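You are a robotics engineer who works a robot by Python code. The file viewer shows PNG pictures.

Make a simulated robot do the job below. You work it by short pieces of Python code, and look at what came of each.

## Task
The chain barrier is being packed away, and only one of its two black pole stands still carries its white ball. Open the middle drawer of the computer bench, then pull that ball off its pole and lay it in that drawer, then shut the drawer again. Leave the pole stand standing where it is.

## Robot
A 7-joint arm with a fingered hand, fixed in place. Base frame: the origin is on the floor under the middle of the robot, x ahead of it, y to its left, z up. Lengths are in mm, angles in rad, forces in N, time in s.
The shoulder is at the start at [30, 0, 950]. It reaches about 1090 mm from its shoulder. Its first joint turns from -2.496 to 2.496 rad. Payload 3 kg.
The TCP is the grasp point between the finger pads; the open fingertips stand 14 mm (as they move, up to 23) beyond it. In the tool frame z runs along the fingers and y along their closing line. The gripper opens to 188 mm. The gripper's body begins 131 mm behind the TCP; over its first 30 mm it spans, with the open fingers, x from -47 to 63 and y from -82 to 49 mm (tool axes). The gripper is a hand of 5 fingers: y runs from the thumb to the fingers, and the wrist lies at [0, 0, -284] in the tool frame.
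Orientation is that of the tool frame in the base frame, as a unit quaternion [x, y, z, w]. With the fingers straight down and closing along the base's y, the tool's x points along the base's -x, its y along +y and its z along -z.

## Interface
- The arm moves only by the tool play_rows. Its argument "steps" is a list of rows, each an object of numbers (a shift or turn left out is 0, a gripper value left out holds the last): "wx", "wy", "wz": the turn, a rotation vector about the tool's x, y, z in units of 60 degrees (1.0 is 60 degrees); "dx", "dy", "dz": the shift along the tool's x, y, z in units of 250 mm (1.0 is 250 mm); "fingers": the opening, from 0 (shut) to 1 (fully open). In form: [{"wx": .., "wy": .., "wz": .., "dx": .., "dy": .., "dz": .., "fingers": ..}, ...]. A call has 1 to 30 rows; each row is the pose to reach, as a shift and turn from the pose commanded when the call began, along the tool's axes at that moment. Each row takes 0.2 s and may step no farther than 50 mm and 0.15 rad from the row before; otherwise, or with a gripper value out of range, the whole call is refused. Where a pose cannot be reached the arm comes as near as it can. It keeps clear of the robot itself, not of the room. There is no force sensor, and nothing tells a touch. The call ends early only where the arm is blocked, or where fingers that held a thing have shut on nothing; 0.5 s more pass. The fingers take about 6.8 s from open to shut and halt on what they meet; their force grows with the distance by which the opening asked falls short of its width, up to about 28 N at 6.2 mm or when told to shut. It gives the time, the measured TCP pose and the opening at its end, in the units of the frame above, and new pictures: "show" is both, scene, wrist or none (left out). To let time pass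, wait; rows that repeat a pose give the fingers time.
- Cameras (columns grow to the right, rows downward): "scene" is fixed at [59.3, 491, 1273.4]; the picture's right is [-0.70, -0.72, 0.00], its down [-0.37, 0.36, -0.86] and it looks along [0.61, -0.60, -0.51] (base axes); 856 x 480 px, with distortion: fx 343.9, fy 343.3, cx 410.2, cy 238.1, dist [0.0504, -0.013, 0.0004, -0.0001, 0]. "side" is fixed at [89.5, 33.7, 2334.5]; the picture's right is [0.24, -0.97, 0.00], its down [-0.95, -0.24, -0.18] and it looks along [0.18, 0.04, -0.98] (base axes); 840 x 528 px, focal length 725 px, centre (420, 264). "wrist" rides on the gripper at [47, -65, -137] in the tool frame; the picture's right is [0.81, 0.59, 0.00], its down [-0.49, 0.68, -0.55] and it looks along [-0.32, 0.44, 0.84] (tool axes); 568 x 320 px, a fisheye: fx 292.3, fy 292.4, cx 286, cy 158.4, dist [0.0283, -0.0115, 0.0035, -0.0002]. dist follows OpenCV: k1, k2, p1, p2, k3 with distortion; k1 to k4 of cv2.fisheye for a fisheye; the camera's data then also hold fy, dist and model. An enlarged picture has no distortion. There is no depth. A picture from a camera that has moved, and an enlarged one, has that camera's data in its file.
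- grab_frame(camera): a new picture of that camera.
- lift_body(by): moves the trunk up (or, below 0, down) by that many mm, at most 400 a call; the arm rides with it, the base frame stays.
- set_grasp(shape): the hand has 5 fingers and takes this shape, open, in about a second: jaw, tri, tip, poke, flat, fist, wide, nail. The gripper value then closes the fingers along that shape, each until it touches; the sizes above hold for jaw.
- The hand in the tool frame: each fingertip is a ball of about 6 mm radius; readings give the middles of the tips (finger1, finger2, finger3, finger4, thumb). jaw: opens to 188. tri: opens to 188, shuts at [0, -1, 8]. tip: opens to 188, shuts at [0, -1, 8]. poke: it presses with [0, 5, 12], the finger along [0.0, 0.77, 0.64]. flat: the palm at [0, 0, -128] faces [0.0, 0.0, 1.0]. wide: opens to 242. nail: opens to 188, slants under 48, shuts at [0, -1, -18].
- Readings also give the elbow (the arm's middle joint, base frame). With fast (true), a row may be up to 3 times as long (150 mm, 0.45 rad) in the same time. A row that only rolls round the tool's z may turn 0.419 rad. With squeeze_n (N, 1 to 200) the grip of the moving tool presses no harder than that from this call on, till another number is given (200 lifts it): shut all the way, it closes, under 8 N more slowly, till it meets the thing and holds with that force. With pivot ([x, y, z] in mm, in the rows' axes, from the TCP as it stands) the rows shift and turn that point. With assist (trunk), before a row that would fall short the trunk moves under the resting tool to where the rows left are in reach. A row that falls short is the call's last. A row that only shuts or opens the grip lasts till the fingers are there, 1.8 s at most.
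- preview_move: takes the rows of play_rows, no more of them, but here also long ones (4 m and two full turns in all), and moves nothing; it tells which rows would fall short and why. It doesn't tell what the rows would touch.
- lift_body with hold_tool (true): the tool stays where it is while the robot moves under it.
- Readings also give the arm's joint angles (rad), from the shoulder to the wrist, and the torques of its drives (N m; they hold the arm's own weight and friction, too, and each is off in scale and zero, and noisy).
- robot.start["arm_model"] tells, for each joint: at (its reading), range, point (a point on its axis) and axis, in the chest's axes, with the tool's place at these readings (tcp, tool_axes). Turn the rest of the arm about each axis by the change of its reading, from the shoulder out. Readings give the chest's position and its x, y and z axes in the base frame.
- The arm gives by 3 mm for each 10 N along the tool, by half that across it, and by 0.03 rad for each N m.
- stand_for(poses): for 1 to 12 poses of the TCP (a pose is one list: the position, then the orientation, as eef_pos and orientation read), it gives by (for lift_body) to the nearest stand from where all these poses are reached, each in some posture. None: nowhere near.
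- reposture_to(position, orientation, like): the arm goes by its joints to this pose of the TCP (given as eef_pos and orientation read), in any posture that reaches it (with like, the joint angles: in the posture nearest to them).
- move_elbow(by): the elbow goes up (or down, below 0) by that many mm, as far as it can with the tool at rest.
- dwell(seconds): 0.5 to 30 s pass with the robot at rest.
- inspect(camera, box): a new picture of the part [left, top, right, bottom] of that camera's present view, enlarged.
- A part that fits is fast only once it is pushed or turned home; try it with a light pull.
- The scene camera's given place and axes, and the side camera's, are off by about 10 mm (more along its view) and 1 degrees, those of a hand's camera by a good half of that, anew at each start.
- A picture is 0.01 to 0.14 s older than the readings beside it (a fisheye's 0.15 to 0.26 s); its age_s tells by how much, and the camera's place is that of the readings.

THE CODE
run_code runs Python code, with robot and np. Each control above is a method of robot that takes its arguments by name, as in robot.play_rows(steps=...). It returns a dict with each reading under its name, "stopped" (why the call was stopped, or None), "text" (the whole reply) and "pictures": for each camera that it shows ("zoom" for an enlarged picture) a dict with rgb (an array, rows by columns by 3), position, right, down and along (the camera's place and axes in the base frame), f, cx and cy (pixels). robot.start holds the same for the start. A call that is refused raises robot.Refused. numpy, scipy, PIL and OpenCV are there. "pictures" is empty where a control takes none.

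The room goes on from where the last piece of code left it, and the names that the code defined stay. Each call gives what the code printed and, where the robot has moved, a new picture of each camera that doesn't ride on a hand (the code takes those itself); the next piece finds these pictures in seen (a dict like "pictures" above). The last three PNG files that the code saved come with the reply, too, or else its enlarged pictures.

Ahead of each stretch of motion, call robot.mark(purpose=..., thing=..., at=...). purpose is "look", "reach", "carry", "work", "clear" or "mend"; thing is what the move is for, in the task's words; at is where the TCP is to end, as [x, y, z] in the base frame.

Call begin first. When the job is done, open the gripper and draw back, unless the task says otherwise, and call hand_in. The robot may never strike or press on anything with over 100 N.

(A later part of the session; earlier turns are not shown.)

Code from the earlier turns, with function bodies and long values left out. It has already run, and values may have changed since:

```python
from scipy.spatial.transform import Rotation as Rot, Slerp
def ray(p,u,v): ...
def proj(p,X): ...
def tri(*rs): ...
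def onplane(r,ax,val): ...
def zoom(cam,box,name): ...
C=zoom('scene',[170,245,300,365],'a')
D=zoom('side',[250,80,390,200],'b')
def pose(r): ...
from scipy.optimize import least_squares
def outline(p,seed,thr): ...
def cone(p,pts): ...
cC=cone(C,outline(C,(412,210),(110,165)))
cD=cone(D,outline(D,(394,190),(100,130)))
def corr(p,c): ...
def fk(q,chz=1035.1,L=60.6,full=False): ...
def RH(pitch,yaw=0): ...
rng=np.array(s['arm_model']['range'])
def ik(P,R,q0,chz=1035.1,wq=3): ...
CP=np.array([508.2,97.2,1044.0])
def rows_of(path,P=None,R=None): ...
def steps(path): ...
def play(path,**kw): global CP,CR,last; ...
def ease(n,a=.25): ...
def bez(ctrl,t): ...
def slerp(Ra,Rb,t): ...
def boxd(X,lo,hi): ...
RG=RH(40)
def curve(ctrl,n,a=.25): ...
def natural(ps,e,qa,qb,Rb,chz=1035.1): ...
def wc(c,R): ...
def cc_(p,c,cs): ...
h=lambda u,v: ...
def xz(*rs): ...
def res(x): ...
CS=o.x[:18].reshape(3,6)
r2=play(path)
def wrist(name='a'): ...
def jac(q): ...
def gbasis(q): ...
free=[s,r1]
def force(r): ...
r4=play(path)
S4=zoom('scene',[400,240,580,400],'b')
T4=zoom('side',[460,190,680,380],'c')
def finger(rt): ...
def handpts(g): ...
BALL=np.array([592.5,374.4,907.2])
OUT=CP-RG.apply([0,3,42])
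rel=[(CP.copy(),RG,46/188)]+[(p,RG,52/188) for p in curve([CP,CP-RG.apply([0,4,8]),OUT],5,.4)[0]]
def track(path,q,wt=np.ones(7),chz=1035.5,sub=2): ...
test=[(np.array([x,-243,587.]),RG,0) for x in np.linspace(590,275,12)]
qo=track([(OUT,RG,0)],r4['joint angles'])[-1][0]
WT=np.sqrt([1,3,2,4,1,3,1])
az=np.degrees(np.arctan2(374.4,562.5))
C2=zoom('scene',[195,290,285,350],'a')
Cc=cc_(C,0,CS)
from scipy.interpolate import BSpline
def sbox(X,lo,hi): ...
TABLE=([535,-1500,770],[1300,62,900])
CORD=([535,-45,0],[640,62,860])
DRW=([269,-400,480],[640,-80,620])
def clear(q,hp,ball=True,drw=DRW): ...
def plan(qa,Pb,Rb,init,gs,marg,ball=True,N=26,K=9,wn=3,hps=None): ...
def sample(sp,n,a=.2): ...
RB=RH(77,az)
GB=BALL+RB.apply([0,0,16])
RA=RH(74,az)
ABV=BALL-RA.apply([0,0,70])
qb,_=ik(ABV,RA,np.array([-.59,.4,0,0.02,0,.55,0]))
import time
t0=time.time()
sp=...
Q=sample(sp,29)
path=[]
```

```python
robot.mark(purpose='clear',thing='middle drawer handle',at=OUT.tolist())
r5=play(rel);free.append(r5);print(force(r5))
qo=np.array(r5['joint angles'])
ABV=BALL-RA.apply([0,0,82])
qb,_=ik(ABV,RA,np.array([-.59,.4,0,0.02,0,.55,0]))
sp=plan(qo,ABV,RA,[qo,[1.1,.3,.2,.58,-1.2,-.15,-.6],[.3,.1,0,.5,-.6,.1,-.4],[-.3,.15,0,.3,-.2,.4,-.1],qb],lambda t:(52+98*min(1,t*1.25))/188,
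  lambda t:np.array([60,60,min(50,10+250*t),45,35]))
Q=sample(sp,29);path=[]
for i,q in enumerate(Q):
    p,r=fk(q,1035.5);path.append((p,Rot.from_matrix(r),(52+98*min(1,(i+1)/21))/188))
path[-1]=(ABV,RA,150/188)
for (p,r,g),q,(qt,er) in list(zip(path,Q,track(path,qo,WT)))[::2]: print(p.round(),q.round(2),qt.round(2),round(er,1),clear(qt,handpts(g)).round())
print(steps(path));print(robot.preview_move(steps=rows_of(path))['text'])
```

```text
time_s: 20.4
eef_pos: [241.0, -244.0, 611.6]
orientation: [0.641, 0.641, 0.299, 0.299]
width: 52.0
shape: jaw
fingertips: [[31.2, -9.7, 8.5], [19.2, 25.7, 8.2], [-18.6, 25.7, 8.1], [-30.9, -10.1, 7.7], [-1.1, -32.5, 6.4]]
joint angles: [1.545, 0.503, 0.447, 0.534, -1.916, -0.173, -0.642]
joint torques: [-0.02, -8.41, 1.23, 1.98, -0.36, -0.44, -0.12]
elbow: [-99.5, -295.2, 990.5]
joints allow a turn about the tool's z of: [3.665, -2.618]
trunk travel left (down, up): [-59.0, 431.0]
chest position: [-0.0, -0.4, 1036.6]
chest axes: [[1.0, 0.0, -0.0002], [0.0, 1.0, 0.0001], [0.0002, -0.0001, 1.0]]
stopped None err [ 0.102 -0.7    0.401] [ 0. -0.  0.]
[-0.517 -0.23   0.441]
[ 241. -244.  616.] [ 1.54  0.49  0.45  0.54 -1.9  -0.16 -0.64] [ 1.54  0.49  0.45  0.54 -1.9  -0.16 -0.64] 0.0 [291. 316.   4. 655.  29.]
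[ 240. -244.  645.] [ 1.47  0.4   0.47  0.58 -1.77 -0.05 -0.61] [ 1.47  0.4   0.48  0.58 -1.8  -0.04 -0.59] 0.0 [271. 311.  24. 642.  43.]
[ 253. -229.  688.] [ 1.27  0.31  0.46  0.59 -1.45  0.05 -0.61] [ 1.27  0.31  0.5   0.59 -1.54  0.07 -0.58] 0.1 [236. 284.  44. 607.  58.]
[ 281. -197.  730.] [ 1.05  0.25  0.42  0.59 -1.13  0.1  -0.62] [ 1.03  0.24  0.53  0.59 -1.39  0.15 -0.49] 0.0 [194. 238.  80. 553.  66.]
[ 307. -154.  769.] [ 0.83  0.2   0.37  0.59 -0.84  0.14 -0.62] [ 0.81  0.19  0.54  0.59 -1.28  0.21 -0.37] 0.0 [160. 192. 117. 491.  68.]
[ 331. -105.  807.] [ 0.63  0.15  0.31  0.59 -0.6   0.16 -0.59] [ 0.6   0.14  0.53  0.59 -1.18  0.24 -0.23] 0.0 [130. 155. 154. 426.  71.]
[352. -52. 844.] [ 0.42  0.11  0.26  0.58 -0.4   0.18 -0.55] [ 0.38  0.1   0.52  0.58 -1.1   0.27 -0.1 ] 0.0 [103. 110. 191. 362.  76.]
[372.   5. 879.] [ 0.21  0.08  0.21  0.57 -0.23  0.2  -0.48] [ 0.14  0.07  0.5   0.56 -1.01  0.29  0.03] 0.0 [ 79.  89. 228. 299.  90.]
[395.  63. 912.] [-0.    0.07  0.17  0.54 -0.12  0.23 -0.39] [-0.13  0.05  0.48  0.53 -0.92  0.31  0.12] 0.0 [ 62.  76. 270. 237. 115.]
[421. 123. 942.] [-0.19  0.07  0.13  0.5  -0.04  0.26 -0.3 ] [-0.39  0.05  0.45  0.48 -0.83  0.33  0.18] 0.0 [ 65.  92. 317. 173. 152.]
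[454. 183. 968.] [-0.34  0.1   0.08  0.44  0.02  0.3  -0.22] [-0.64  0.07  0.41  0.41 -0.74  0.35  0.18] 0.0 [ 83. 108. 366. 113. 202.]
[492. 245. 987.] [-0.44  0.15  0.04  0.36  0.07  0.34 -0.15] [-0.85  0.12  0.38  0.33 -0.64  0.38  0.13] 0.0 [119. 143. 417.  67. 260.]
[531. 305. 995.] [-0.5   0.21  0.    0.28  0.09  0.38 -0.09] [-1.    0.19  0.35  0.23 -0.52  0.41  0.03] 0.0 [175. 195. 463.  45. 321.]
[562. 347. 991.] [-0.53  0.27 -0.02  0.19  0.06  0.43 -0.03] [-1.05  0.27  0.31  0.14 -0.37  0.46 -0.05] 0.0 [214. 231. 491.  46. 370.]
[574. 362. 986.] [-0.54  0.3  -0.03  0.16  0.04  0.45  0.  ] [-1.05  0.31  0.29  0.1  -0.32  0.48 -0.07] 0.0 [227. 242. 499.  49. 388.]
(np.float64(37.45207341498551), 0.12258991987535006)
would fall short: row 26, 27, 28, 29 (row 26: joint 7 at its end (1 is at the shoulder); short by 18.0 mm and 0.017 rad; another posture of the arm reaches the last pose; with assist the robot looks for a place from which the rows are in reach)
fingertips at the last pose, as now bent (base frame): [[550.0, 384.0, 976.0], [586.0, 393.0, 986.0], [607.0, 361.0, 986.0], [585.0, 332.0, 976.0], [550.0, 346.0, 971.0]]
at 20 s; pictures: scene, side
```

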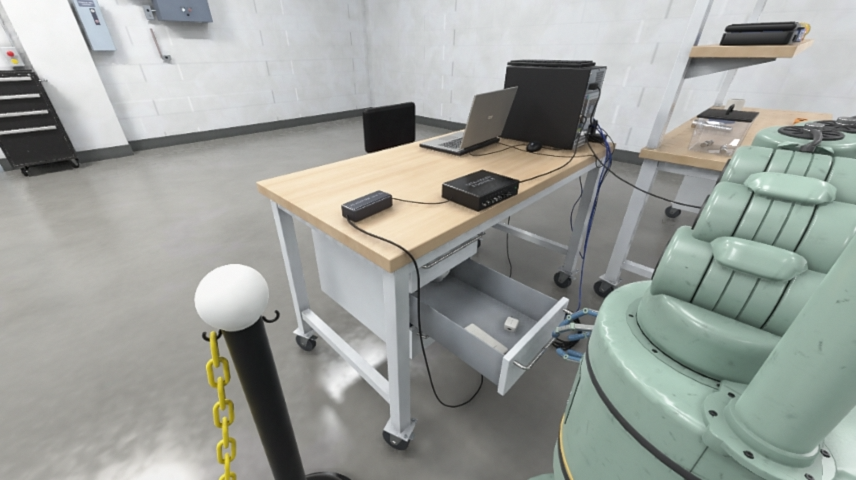

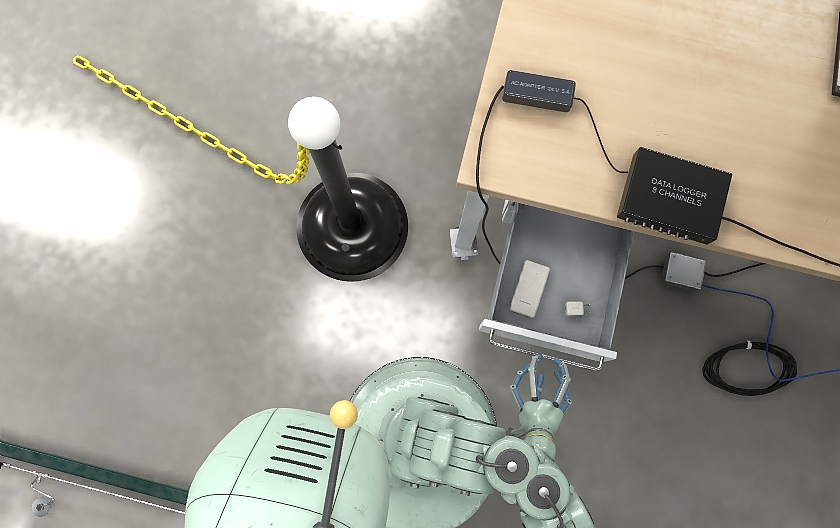

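```python
def variant(a,b,c=0):
    out=[]
    for i,(p,r,g) in enumerate(path):
        bump=np.interp(i,[-1,3,7,20,28],[0,1,1,0,0]);Rw=r*Rot.from_rotvec([0,0,-(Q[i][6]+np.pi/2)])
        out.append((p,Rot.from_rotvec(Rw.apply([a*bump,b*bump,0]))*r,g))
    return out
for b in (-.1,0,.1,.2):
    o_=[]
    for a in (-.3,-.2,-.1,-.05,0,.05,.1,.2,.3):
        t=robot.preview_move(steps=rows_of(variant(a,b)))['text']
        o_.append('OK' if t.startswith('every') else t[t.find('(')+1:t.find('(')+17])
    print(b,o_)
```

```text
-0.1 ['row 26: joint 7 ', 'row 26: joint 7 ', 'row 26: joint 7 ', 'row 26: joint 7 ', 'OK', 'OK', 'row 4: joint 4 a', 'row 4: joint 4 a', 'row 3: joint 4 a']
0 ['row 26: joint 7 ', 'row 26: joint 7 ', 'row 26: joint 7 ', 'row 26: joint 7 ', 'row 26: joint 7 ', 'OK', 'OK', 'row 4: joint 4 a', 'row 3: joint 4 a']
0.1 ['row 26: joint 7 ', 'row 26: joint 7 ', 'row 26: joint 7 ', 'row 26: joint 7 ', 'row 26: joint 7 ', 'OK', 'OK', 'OK', 'row 3: joint 4 a']
0.2 ['row 26: joint 7 ', 'row 26: joint 7 ', 'row 26: joint 7 ', 'row 26: joint 7 ', 'row 26: joint 7 ', 'OK', 'row 26: joint 7 ', 'OK', 'OK']
at 20 s; pictures: scene, side
```

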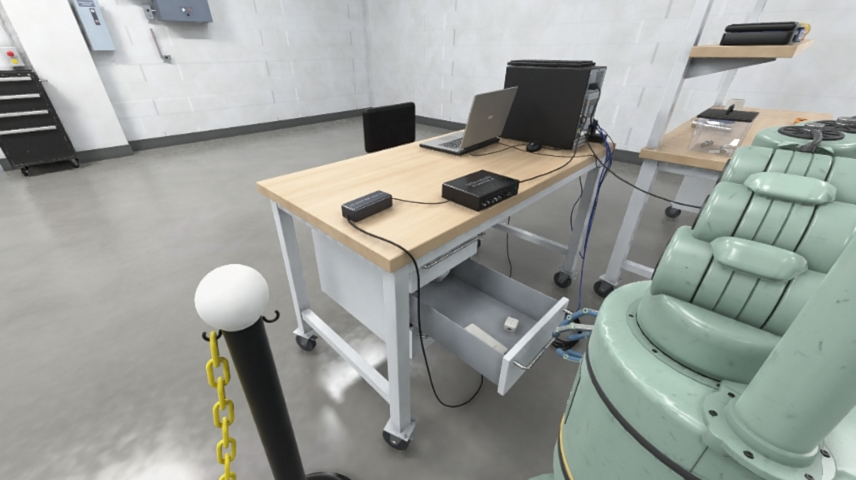

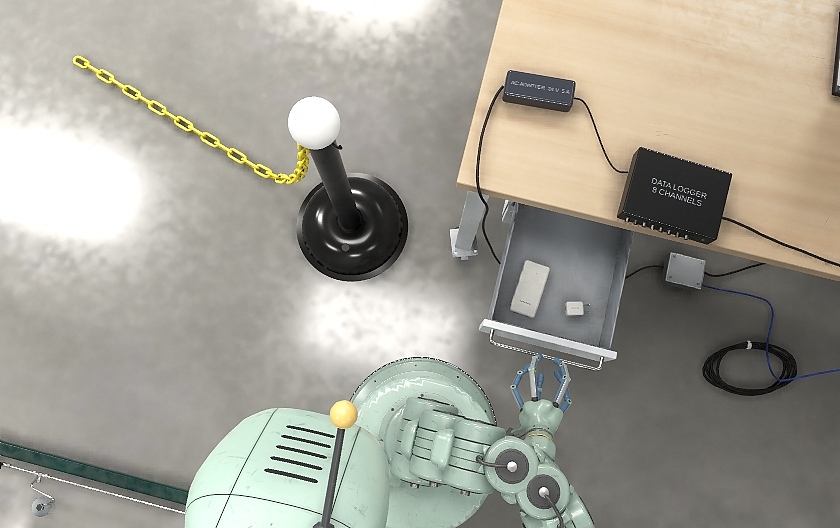

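```python
def ok(path): return robot.preview_move(steps=rows_of(path))['text'].startswith('every')
for b in (0,.1):
  for a in (.015,.03,.05,.07,.1):
    v=variant(a,b);p,r,g=v[-1];tr=track(v,qo,WT)
    print(a,b,ok(v),[ok(v+[(p,r*Rot.from_rotvec([0,0,x]),g)]) for x in (-1.5,1.5)],np.round(steps(v),3),tr[-1][0],max(e_ for _,e_ in tr).round(1),np.array([t[0][4] for t in tr[:9]]).round(2))
```

```text
0.015 0 True [True, True] [37.452  0.123] [-1.132  0.316  0.337  0.076 -0.35   0.495 -0.104] 0.1 [-1.9  -1.86 -1.82 -1.85 -1.77 -1.68 -1.59 -1.52 -1.46]
0.03 0 False [False, False] [37.452  0.124] [-1.139  0.317  0.34   0.074 -0.351  0.496 -0.107] 0.2 [-1.9  -1.86 -1.87 -1.99 -1.87 -1.74 -1.64 -1.56 -1.49]
0.05 0 True [True, True] [37.452  0.125] [-1.145  0.318  0.343  0.072 -0.353  0.497 -0.11 ] 1.3 [-1.9  -1.86 -2.12 -2.17 -1.98 -1.82 -1.71 -1.61 -1.52]
0.07 0 False [False, False] [37.452  0.126] [-1.15   0.319  0.346  0.07  -0.354  0.499 -0.112] 1.9 [-1.89 -1.86 -2.38 -2.32 -2.1  -1.86 -1.71 -1.62 -1.55]
0.1 0 True [True, True] [37.452  0.128] [-1.119  0.315  0.33   0.081 -0.346  0.492 -0.098] 2.0 [-1.89 -1.85 -2.65 -2.53 -2.29 -2.02 -1.7  -1.56 -1.47]
0.015 0.1 False [False, False] [37.452  0.148] [-0.326  0.267 -0.144  0.201 -2.862 -0.402  3.002] 28.6 [-1.89 -1.83 -1.75 -1.72 -1.78 -1.83 -1.87 -1.9  -1.92]
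0.03 0.1 True [True, True] [37.452  0.148] [-1.042  0.308  0.286  0.104 -0.317  0.479 -0.07 ] 0.2 [-1.89 -1.83 -1.77 -1.62 -1.49 -1.4  -1.33 -1.27 -1.22]
0.05 0.1 True [True, True] [37.452  0.149] [-1.092  0.312  0.315  0.089 -0.338  0.487 -0.088] 0.2 [-1.88 -1.83 -1.89 -1.83 -1.67 -1.54 -1.44 -1.37 -1.32]
0.07 0.1 True [True, True] [37.452  0.15 ] [-1.107  0.313  0.323  0.085 -0.343  0.49  -0.094] 0.4 [-1.88 -1.84 -2.11 -1.97 -1.76 -1.61 -1.49 -1.41 -1.35]
0.1 0.1 True [True, True] [37.452  0.152] [-1.11   0.314  0.324  0.084 -0.344  0.49  -0.095] 0.7 [-1.88 -1.81 -2.38 -2.19 -1.85 -1.63 -1.51 -1.43 -1.37]
at 20 s; pictures: scene, side
```

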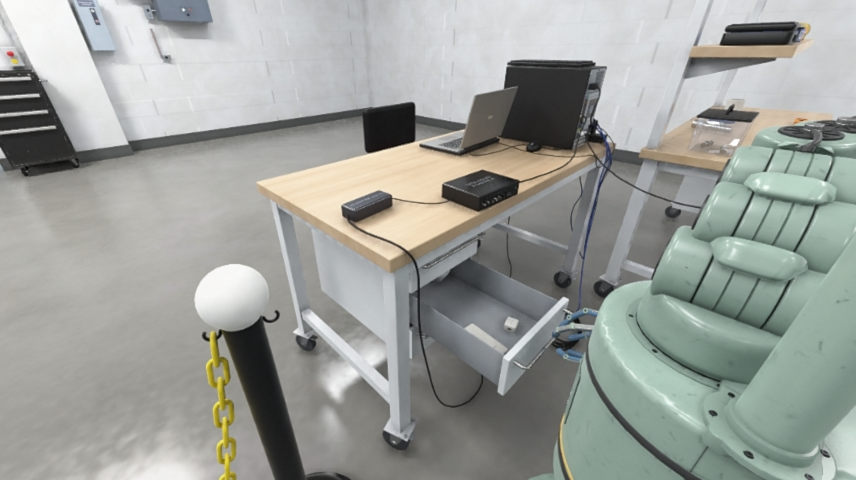

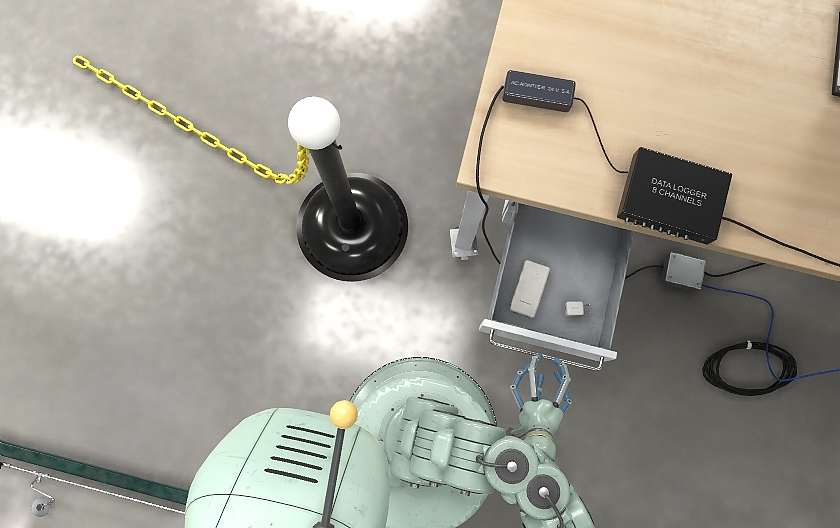

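```python
v=variant(.05,.1);tr=track(v,qo,WT)
cl=np.array([clear(q,handpts(g)) for (q,_),(p,r,g) in zip(tr,v)]);print(cl[2:].min(0),steps(v))
assert ok(v) and cl[:,[0,1,3]].min()>40
robot.mark(purpose='reach',thing='white ball',at=ABV.tolist())
r6=play(v)
W6=wrist();S6=zoom('scene',[130,190,330,370],'b');T6=zoom('side',[230,50,410,200],'c')
```

```text
[53.523 75.089 24.513 43.925 47.812] (np.float64(37.45207341498551), 0.1491632645401672)
time_s: 26.7
eef_pos: [573.6, 361.7, 987.8]
orientation: [0.468, 0.872, 0.124, 0.064]
width: 148.2
shape: jaw
fingertips: [[77.5, -24.9, 7.7], [48.4, 64.9, 8.2], [-47.4, 65.4, 7.3], [-77.1, -25.3, 7.2], [0.1, -82.7, 7.9]]
joint angles: [-0.998, 0.305, 0.264, 0.112, -0.29, 0.475, -0.061]
joint torques: [0.03, -13.01, -2.48, -5.47, -0.07, 0.24, -0.07]
elbow: [325.8, 210.7, 1308.0]
joints allow a turn about the tool's z of: [3.142, -2.967]
trunk travel left (down, up): [-59.0, 431.0]
chest position: [-0.2, 1.0, 1036.7]
chest axes: [[1.0, 0.0, 0.0001], [0.0, 1.0, 0.0001], [-0.0001, -0.0001, 1.0]]
stopped None err [-0.085 -0.176  1.777] [ 0.004  0.002 -0.001]
at 27 s; pictures: scene, side, a.png, b.png, c.png
```

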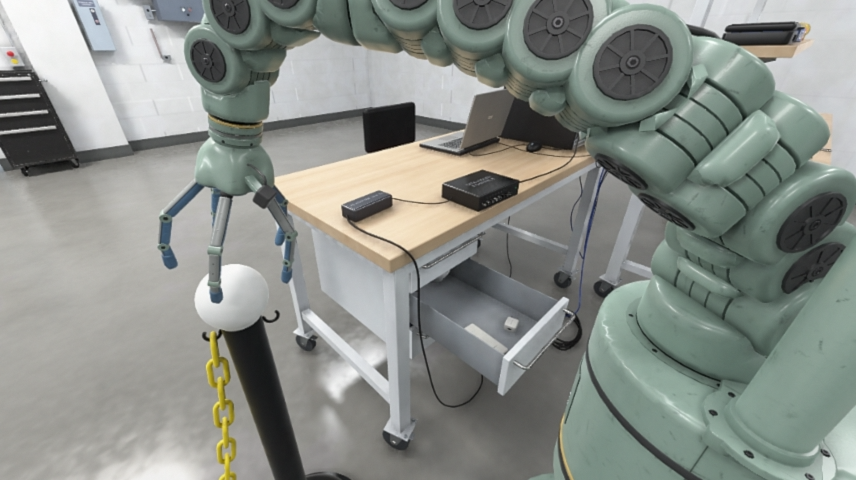

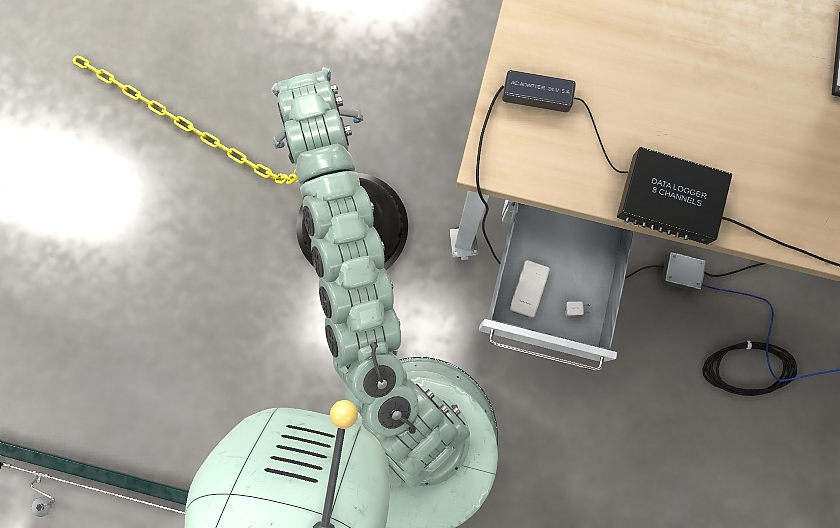

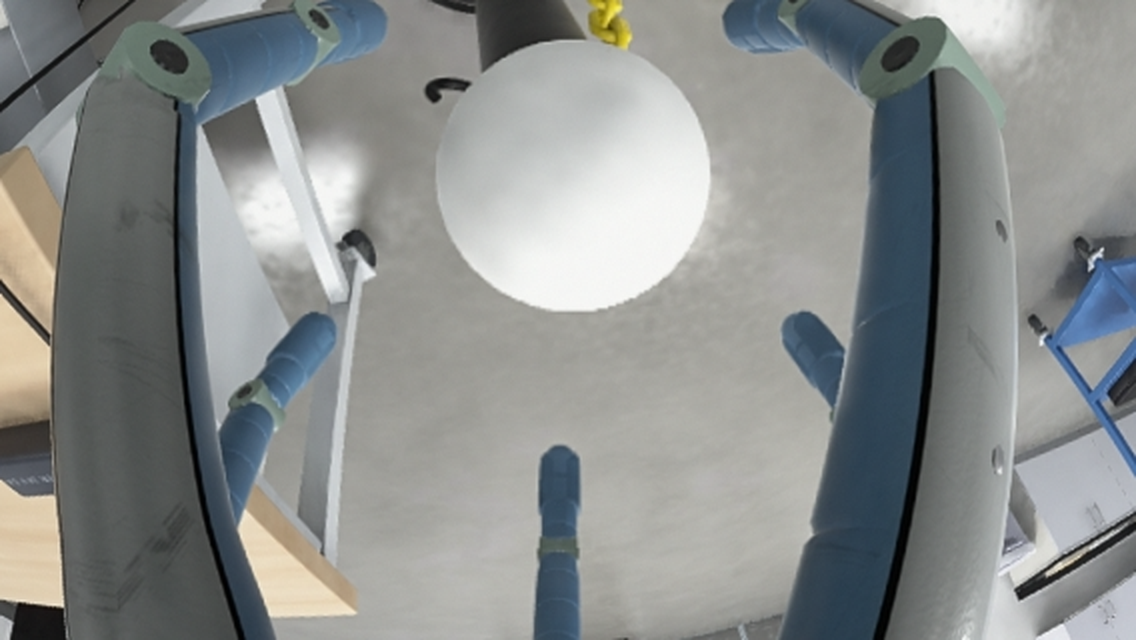

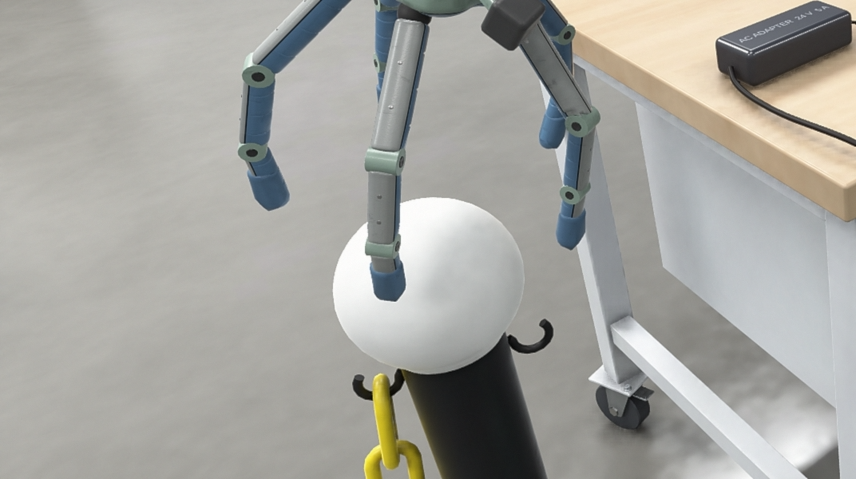

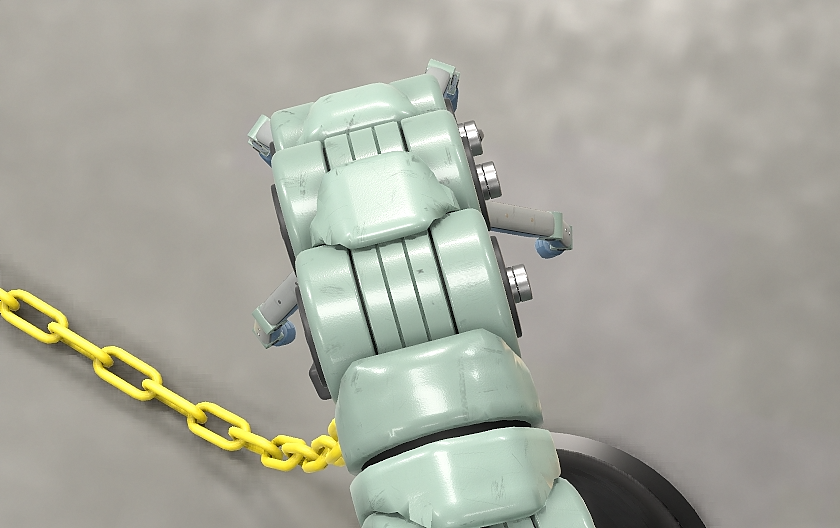

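```python
free.append(r6)
P6,R6=pose(r6);tips6=P6+R6.apply(np.array(r6['fingertips']))
W6c=cc_(W6,2,CS);S6c=cc_(S6,0,CS)
c6=cone(W6c,outline(W6c,h(573,176),(60,76)));print(c6)
o_,d_=ray(W6c,*c6[0]);print('by size',o_+d_*53.4/c6[1])
print(tri((o_,d_),ray(cc_(C,0,CS),*cC[0]),ray(cc_(D,1,CS),*cD[0])))
print(proj(S6c,tips6).round(),(proj(W6c,tips6)*2+.5).round(),proj(cc_(T6,1,CS),tips6).round(),sep='\n')
print([ok([(GB,RB,None),(GB+[0,0,z],RB,None)]) for z in (40,60,80,100)])
```

```text
(array([286.009,  87.504]), np.float64(0.2297013375006336), np.float64(0.1594969715769224), np.int64(77))
by size [593.239 379.248 907.766]
(array([592.675, 375.93 , 907.524]), [3.3, 1.7, 1.7])
[[379. 288.]
 [264. 198.]
 [384. 113.]
 [543. 139.]
 [563. 238.]]
[[751.  23.]
 [806. 332.]
 [561. 467.]
 [315. 337.]
 [354.  24.]]
[[275. 328.]
 [271. 156.]
 [435. 102.]
 [540. 242.]
 [442. 384.]]
[True, True, True, True]
at 27 s; pictures: scene, side
```

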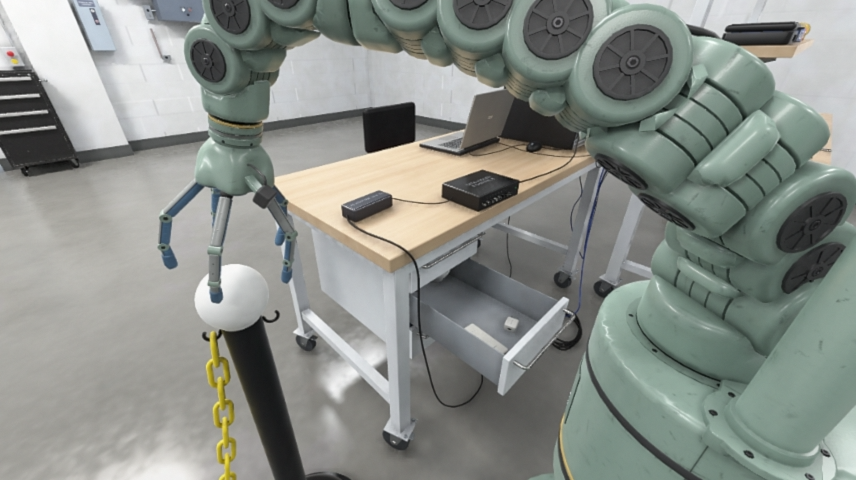

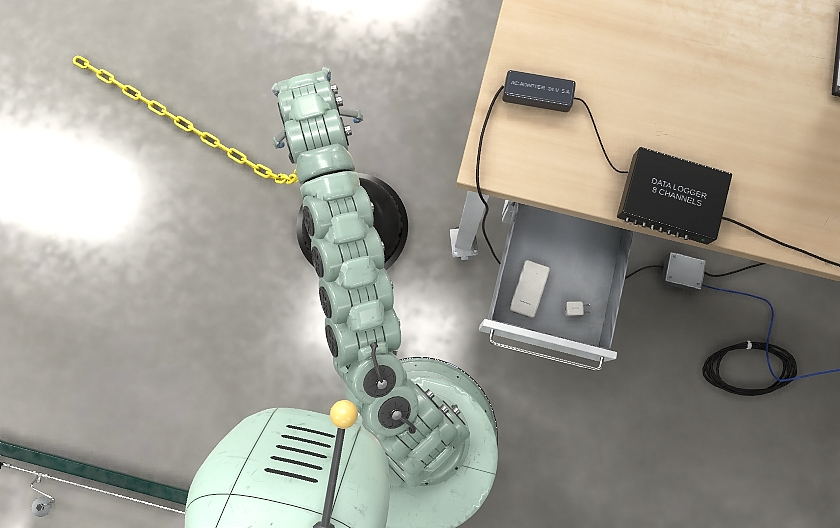

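```python
BALL=np.array([593.2,378.7,906.6]);GB=BALL+RB.apply([0,0,16])
ps,e=curve([CP,BALL-RB.apply([0,0,45]),GB],9,.35)
path=[(p,slerp(RA,RB,t),(150-14*t)/188) for p,t in zip(ps,e)]+[(GB,RB,0.)]
robot.mark(purpose='reach',thing='white ball',at=GB.tolist())
r7=play(path);print(force(r7))
W7=wrist();S7=zoom('scene',[130,200,330,380],'b');T7=zoom('side',[230,70,430,300],'c')
```

```text
time_s: 31.6
eef_pos: [596.5, 381.9, 889.2]
orientation: [0.47, 0.875, 0.102, 0.055]
width: 86.5
shape: jaw
fingertips: [[46.3, -15.1, 7.4], [28.6, 39.7, 6.8], [-28.8, 40.6, 7.4], [-46.1, -15.3, 6.6], [0.7, -48.9, 6.9]]
joint angles: [-1.002, 0.407, 0.269, 0.054, -0.154, 0.473, -0.108]
joint torques: [-0.55, -38.12, -3.97, -22.42, 0.24, -5.04, -0.08]
elbow: [353.2, 244.3, 1224.9]
joints allow a turn about the tool's z of: [3.142, -3.142]
trunk travel left (down, up): [-59.0, 431.0]
chest position: [0.5, 0.5, 1035.9]
chest axes: [[1.0, 0.0, -0.0005], [0.0, 1.0, -0.0003], [0.0005, 0.0003, 1.0]]
stopped None err [ 0.304  1.206 -1.81 ] [ 0.003 -0.005 -0.002]
[  1.281  -0.392 -12.966]
at 32 s; pictures: scene, side, a.png, b.png, c.png
```

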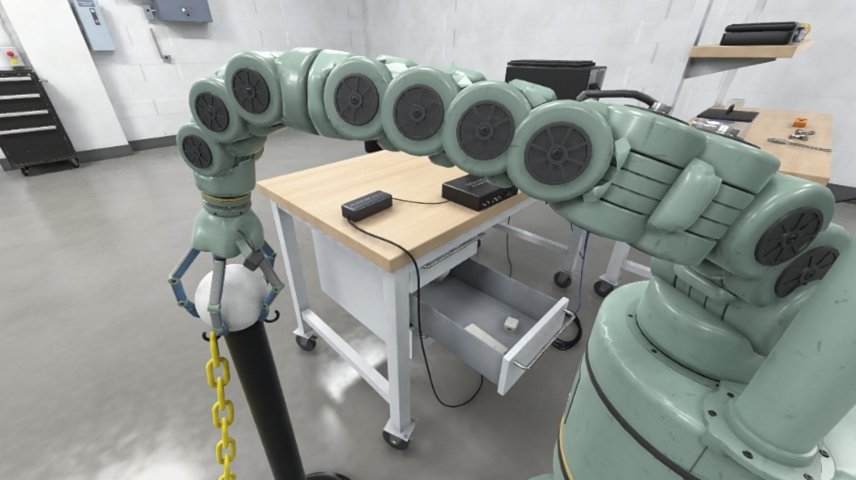

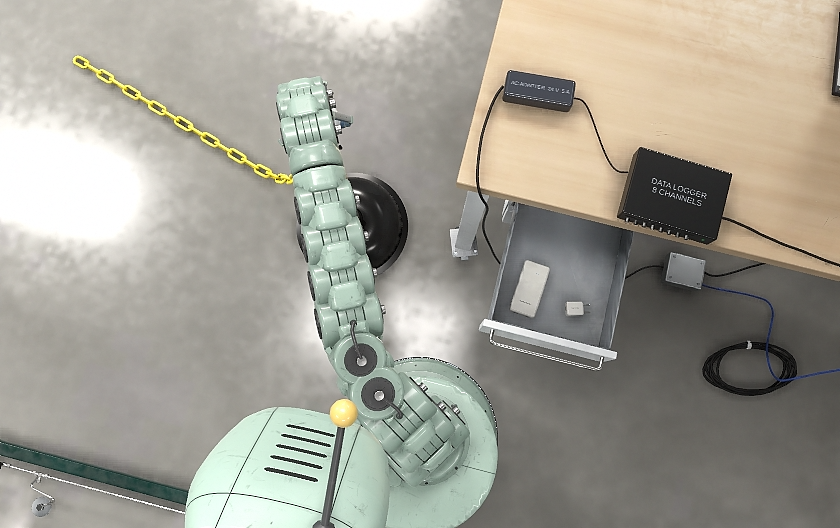

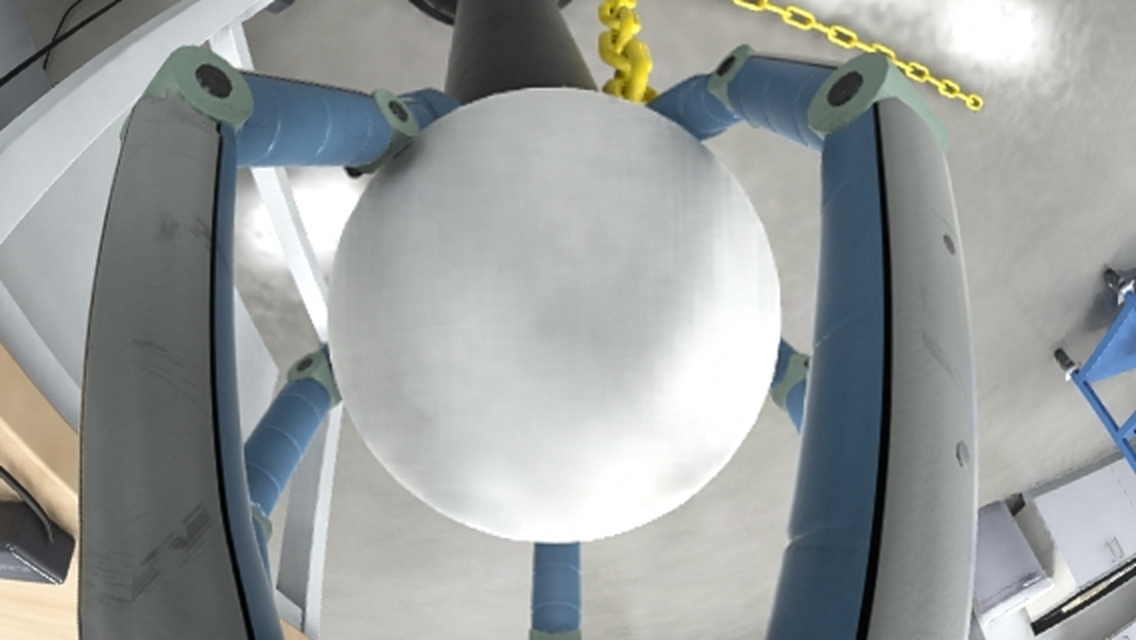

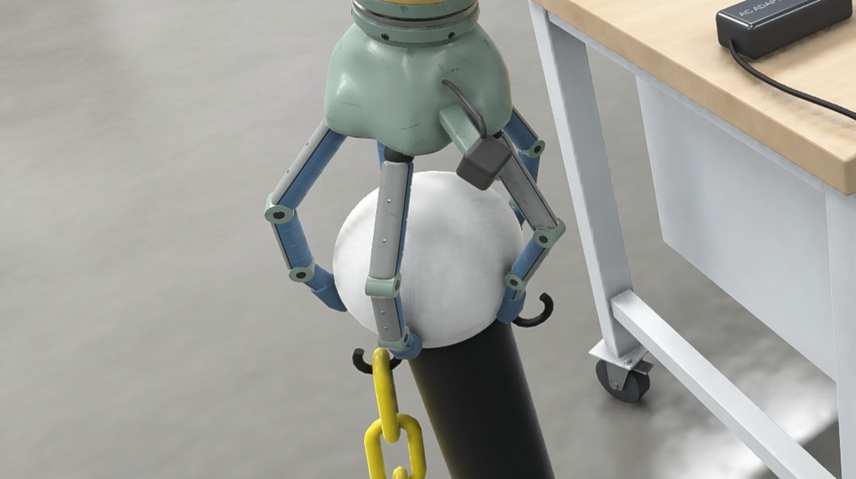

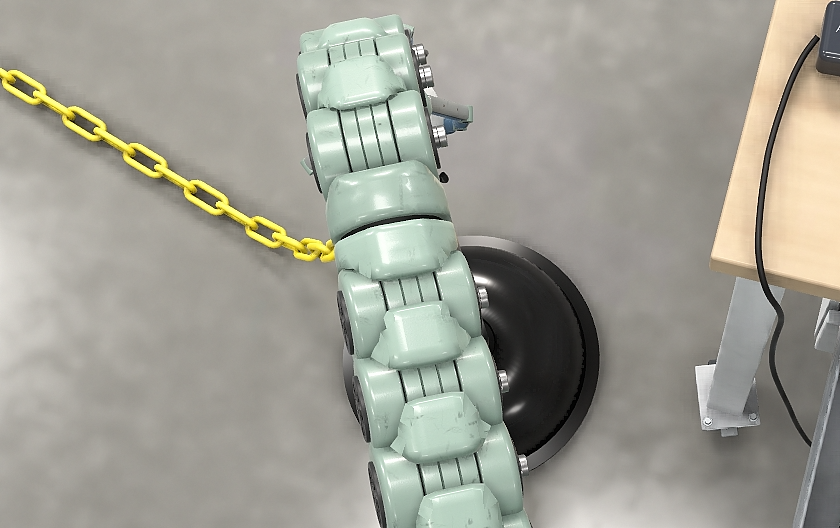

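```python
UP=GB+[0,0,24]
robot.mark(purpose='work',thing='white ball',at=UP.tolist())
r8=play([(GB+(UP-GB)*t,RB,None) for t in ease(8,.3)]);print(force(r8))
W8=wrist();S8=zoom('scene',[130,200,330,380],'b');T8=zoom('side',[230,70,430,300],'c')
```

```text
time_s: 34.5
eef_pos: [595.6, 380.3, 915.7]
orientation: [0.469, 0.876, 0.099, 0.054]
width: 48.1
shape: jaw
fingertips: [[13.2, -3.9, -0.4], [7.6, 9.1, -1.0], [-6.4, 9.1, 0.6], [-9.8, -3.1, -1.5], [-0.2, -24.3, 3.6]]
joint angles: [-0.997, 0.419, 0.26, 0.012, -0.131, 0.522, -0.12]
joint torques: [-0.35, -16.85, -0.9, -5.49, -0.06, -0.25, -0.09]
elbow: [352.1, 248.4, 1229.3]
joints allow a turn about the tool's z of: [3.142, -3.142]
trunk travel left (down, up): [-59.0, 431.0]
chest position: [0.1, 0.3, 1035.6]
chest axes: [[1.0, 0.0, 0.0], [0.0, 1.0, 0.0], [0.0, 0.0, 1.0]]
stopped None err [-0.596 -0.394  0.69 ] [-0.002 -0.     0.   ]
[ 1.436  0.643 -1.377]
at 34 s; pictures: scene, side, a.png, b.png, c.png
```

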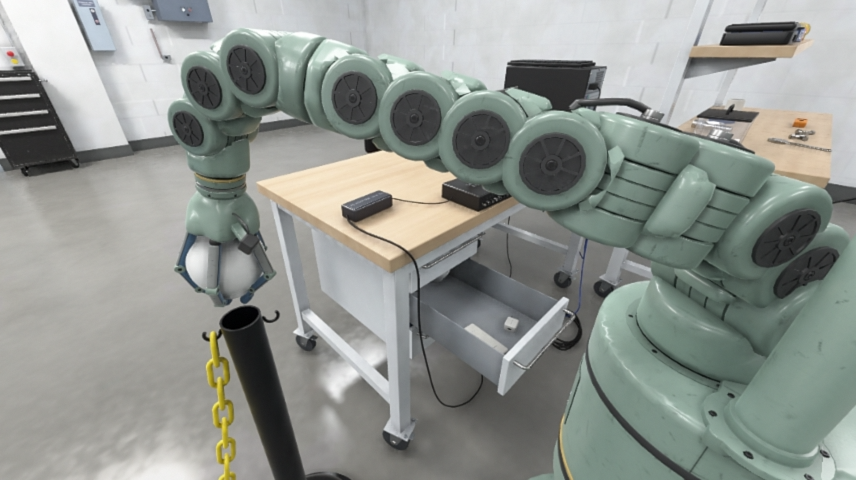

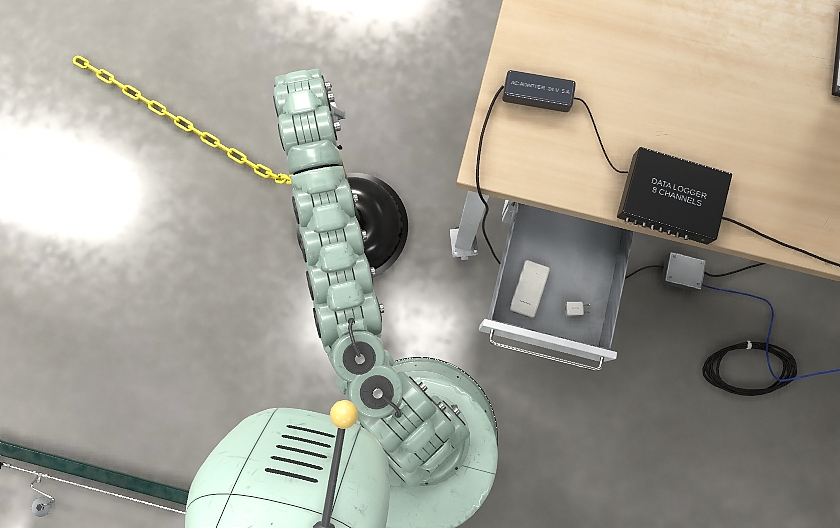

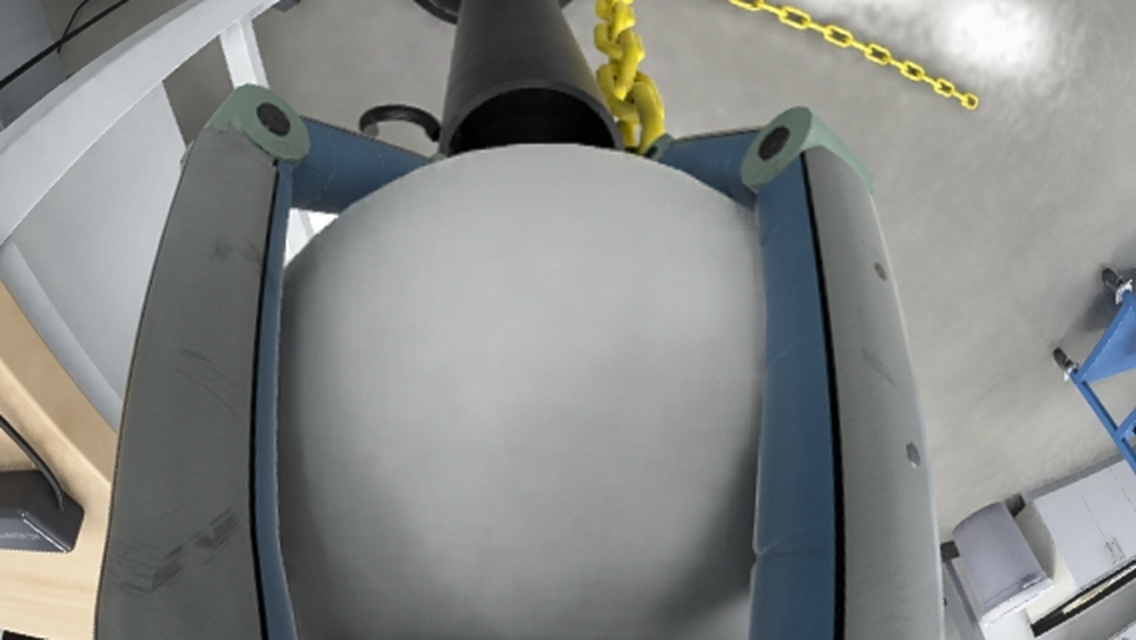

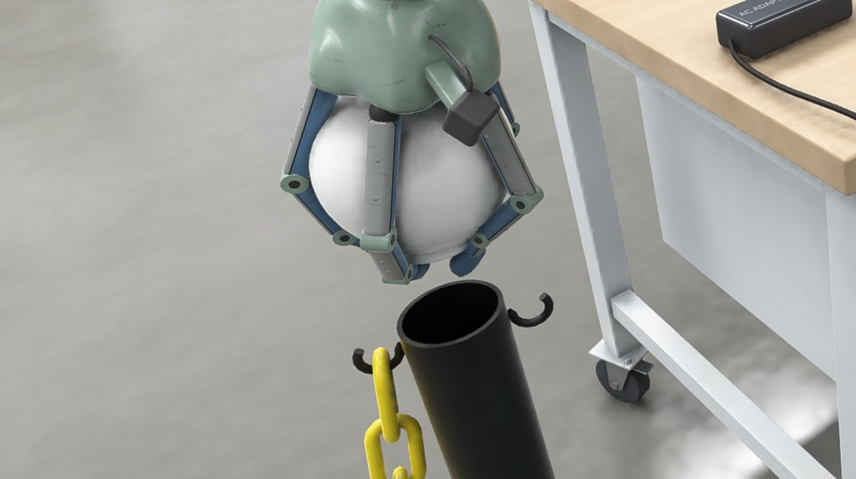

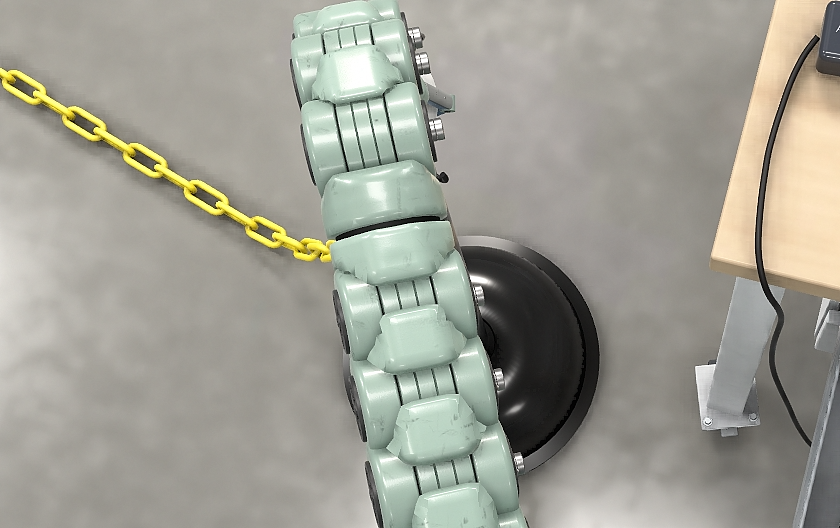

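```python
S8b=zoom('scene',[165,225,285,325],'a')
P8,R8=pose(r8);W8c=cc_(W8,2,CS)
c8=cone(W8c,np.array([h(*a) for a in ((545,143),(440,160),(340,213),(290,262),(660,163),(750,208))]));o_,d_=ray(W8c,*c8[0]);print('ball in tool',R8.inv().apply(o_+d_*53.4/c8[1]-P8))
T4c=cc_(T4,1,CS)
print('bank',[onplane(ray(T4c,*q_),2,505).round() for q_ in ((296,194),(365,216),(251,331),(322,355))])
print('charger',[onplane(ray(T4c,*q_),2,510).round() for q_ in ((407,310),(457,309),(476,318))])
print('mouse',onplane(ray(cc_(S4,0,CS),272,127),2,491),onplane(ray(cc_(S4,0,CS),305,97),2,500))
PL=np.array([535,-285,520.]);RP=Rot.from_euler('y',-12,degrees=True)*RH(90,-25)
HOV=np.array([488,-280,665.])
ps,e=curve([CP,[520,350,975],[330,190,960],[390,-100,840],[435,-275,800],HOV],30,.2)
carry=[(p,slerp(RB,RP,t),None) for p,t in zip(ps,e)]
down=[(p,RP,None) for p in curve([HOV,[520,-285,590],[535,-285,560],PL],10,.4)[0]]
BOX={'table':([557,-1500,770],[1300,62,900]),'cord':CORD,'tophandle':([597,-380,728],[640,-105,742]),'topfront':([636,-400,624],[700,-80,770]),
 'wallR':([308,-400,480],[640,-386,603]),'wallL':([308,-92,480],[640,-80,603]),'front':([308,-400,480],[328,-80,620]),'bank':([372,-220,490],[514,-140,508]),'charger':([393,-338,490],[444,-273,519]),'pole':([555,315,0],[630,440,866])}
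def report(path,q,g=.3):
    best={}
    for (p,r,gg),(qt,er) in zip(path,track(path,q,WT)):
        X=p+r.apply(handpts(g if gg is None else max(gg,g)));pts=fk(qt,1035.5,full=True)[2];Aa=np.vstack([np.linspace(pts[i],pts[i+1],4) for i in range(8,14)]+[p+r.apply([0,0,-150])])
        for k,b in BOX.items(): best[k]=round(min(best.get(k,999),sbox(X,*b).min()-8,sbox(Aa,*b).min()-50))
        print(p.round(),qt.round(2),round(er,1))
    print(best)
report(carry+down+[(PL,RP,122/188)],r8['joint angles'])
print(steps(carry),ok(carry),ok(carry[1::2]+down))
```

```text
ball in tool [ -0.854   0.741 -68.507]
bank [array([ 512., -153.,  505.]), array([ 507., -219.,  505.]), array([ 378., -141.,  505.]), array([ 372., -208.,  505.])]
charger [array([ 430., -274.,  510.]), array([ 442., -318.,  510.]), array([ 439., -336.,  510.])]
mouse [ 736.727 -316.712  491.   ] [ 741.475 -384.968  500.   ]
[593. 379. 917.] [-1.02  0.41  0.27  0.02 -0.15  0.51 -0.12] 0.0
[583. 375. 924.] [-1.07  0.38  0.3   0.05 -0.21  0.5  -0.1 ] 0.0
[567. 365. 931.] [-1.12  0.34  0.34  0.09 -0.32  0.47 -0.04] 0.0
[547. 350. 938.] [-1.15  0.29  0.37  0.15 -0.46  0.44  0.06] 0.0
[525. 330. 943.] [-1.13  0.23  0.38  0.22 -0.6   0.4   0.2 ] 0.0
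[503. 306. 944.] [-1.06  0.18  0.38  0.29 -0.71  0.38  0.35] 0.0
[484. 279. 943.] [-0.97  0.15  0.37  0.34 -0.77  0.35  0.47] 0.0
[467. 251. 940.] [-0.87  0.12  0.36  0.39 -0.82  0.33  0.57] 0.0
[452. 222. 936.] [-0.77  0.1   0.35  0.44 -0.86  0.31  0.64] 0.0
[440. 193. 930.] [-0.67  0.08  0.34  0.47 -0.9   0.3   0.7 ] 0.0
[430. 162. 923.] [-0.56  0.07  0.33  0.5  -0.93  0.28  0.73] 0.0
[422. 131. 915.] [-0.45  0.06  0.33  0.53 -0.96  0.26  0.75] 0.0
[415. 100. 907.] [-0.34  0.05  0.32  0.56 -0.99  0.24  0.76] 0.0
[411.  69. 898.] [-0.22  0.05  0.32  0.57 -1.02  0.23  0.75] 0.0
[408.  38. 888.] [-0.11  0.05  0.31  0.59 -1.05  0.21  0.73] 0.0
[406.   7. 877.] [ 0.    0.06  0.31  0.59 -1.08  0.2   0.7 ] 0.0
[406. -24. 866.] [ 0.1   0.07  0.31  0.59 -1.11  0.18  0.67] 0.0
[408. -54. 854.] [ 0.18  0.09  0.32  0.59 -1.13  0.18  0.64] 0.0
[410. -85. 842.] [ 0.26  0.11  0.33  0.58 -1.16  0.17  0.6 ] 0.0
[ 414. -115.  829.] [ 0.31  0.13  0.34  0.57 -1.17  0.17  0.55] 0.0
[ 419. -144.  815.] [ 0.34  0.15  0.36  0.55 -1.18  0.17  0.5 ] 0.0
[ 426. -172.  799.] [ 0.36  0.17  0.39  0.53 -1.18  0.17  0.44] 0.0
[ 434. -199.  783.] [ 0.35  0.2   0.42  0.5  -1.16  0.18  0.37] 0.0
[ 443. -225.  764.] [ 0.31  0.22  0.46  0.46 -1.13  0.18  0.28] 0.0
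[ 453. -247.  743.] [ 0.25  0.25  0.51  0.42 -1.05  0.18  0.17] 0.1
[ 464. -264.  720.] [ 0.17  0.28  0.54  0.38 -0.93  0.18  0.04] 0.1
[ 474. -274.  698.] [ 0.1   0.31  0.55  0.35 -0.76  0.18 -0.09] 0.1
[ 482. -278.  681.] [ 0.06  0.34  0.55  0.32 -0.6   0.18 -0.18] 0.1
[ 486. -280.  669.] [ 0.05  0.36  0.54  0.31 -0.5   0.17 -0.23] 0.0
[ 488. -280.  665.] [ 0.04  0.37  0.54  0.31 -0.47  0.17 -0.25] 0.0
[ 490. -280.  661.] [ 0.04  0.37  0.53  0.31 -0.43  0.17 -0.27] 0.0
[ 494. -281.  650.] [ 0.04  0.39  0.52  0.3  -0.33  0.17 -0.34] 0.0
[ 501. -282.  634.] [ 0.04  0.42  0.49  0.28 -0.17  0.17 -0.42] 0.0
[ 510. -283.  614.] [ 0.05  0.45  0.45  0.27 -0.01  0.17 -0.51] 0.0
[ 518. -284.  594.] [ 0.06  0.48  0.42  0.25  0.13  0.18 -0.57] 0.0
[ 525. -285.  574.] [ 0.08  0.51  0.38  0.23  0.24  0.18 -0.61] 0.0
[ 531. -285.  554.] [ 0.1   0.54  0.35  0.21  0.33  0.19 -0.63] 0.0
[ 534. -285.  536.] [ 0.11  0.56  0.33  0.2   0.39  0.19 -0.64] 0.0
[ 535. -285.  524.] [ 0.12  0.57  0.31  0.19  0.42  0.19 -0.64] 0.0
[ 535. -285.  520.] [ 0.13  0.58  0.31  0.18  0.44  0.19 -0.65] 0.0
[ 535. -285.  520.] [ 0.13  0.58  0.31  0.18  0.44  0.19 -0.65] 0.0
{'table': 19, 'cord': 76, 'tophandle': 39, 'topfront': 35, 'wallR': 23, 'wallL': 105, 'front': 110, 'bank': 23, 'charger': 20, 'pole': 28}
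(np.float64(32.8155548920825), 0.03965745222344227) True True
at 34 s; pictures: scene, side, a.png
```

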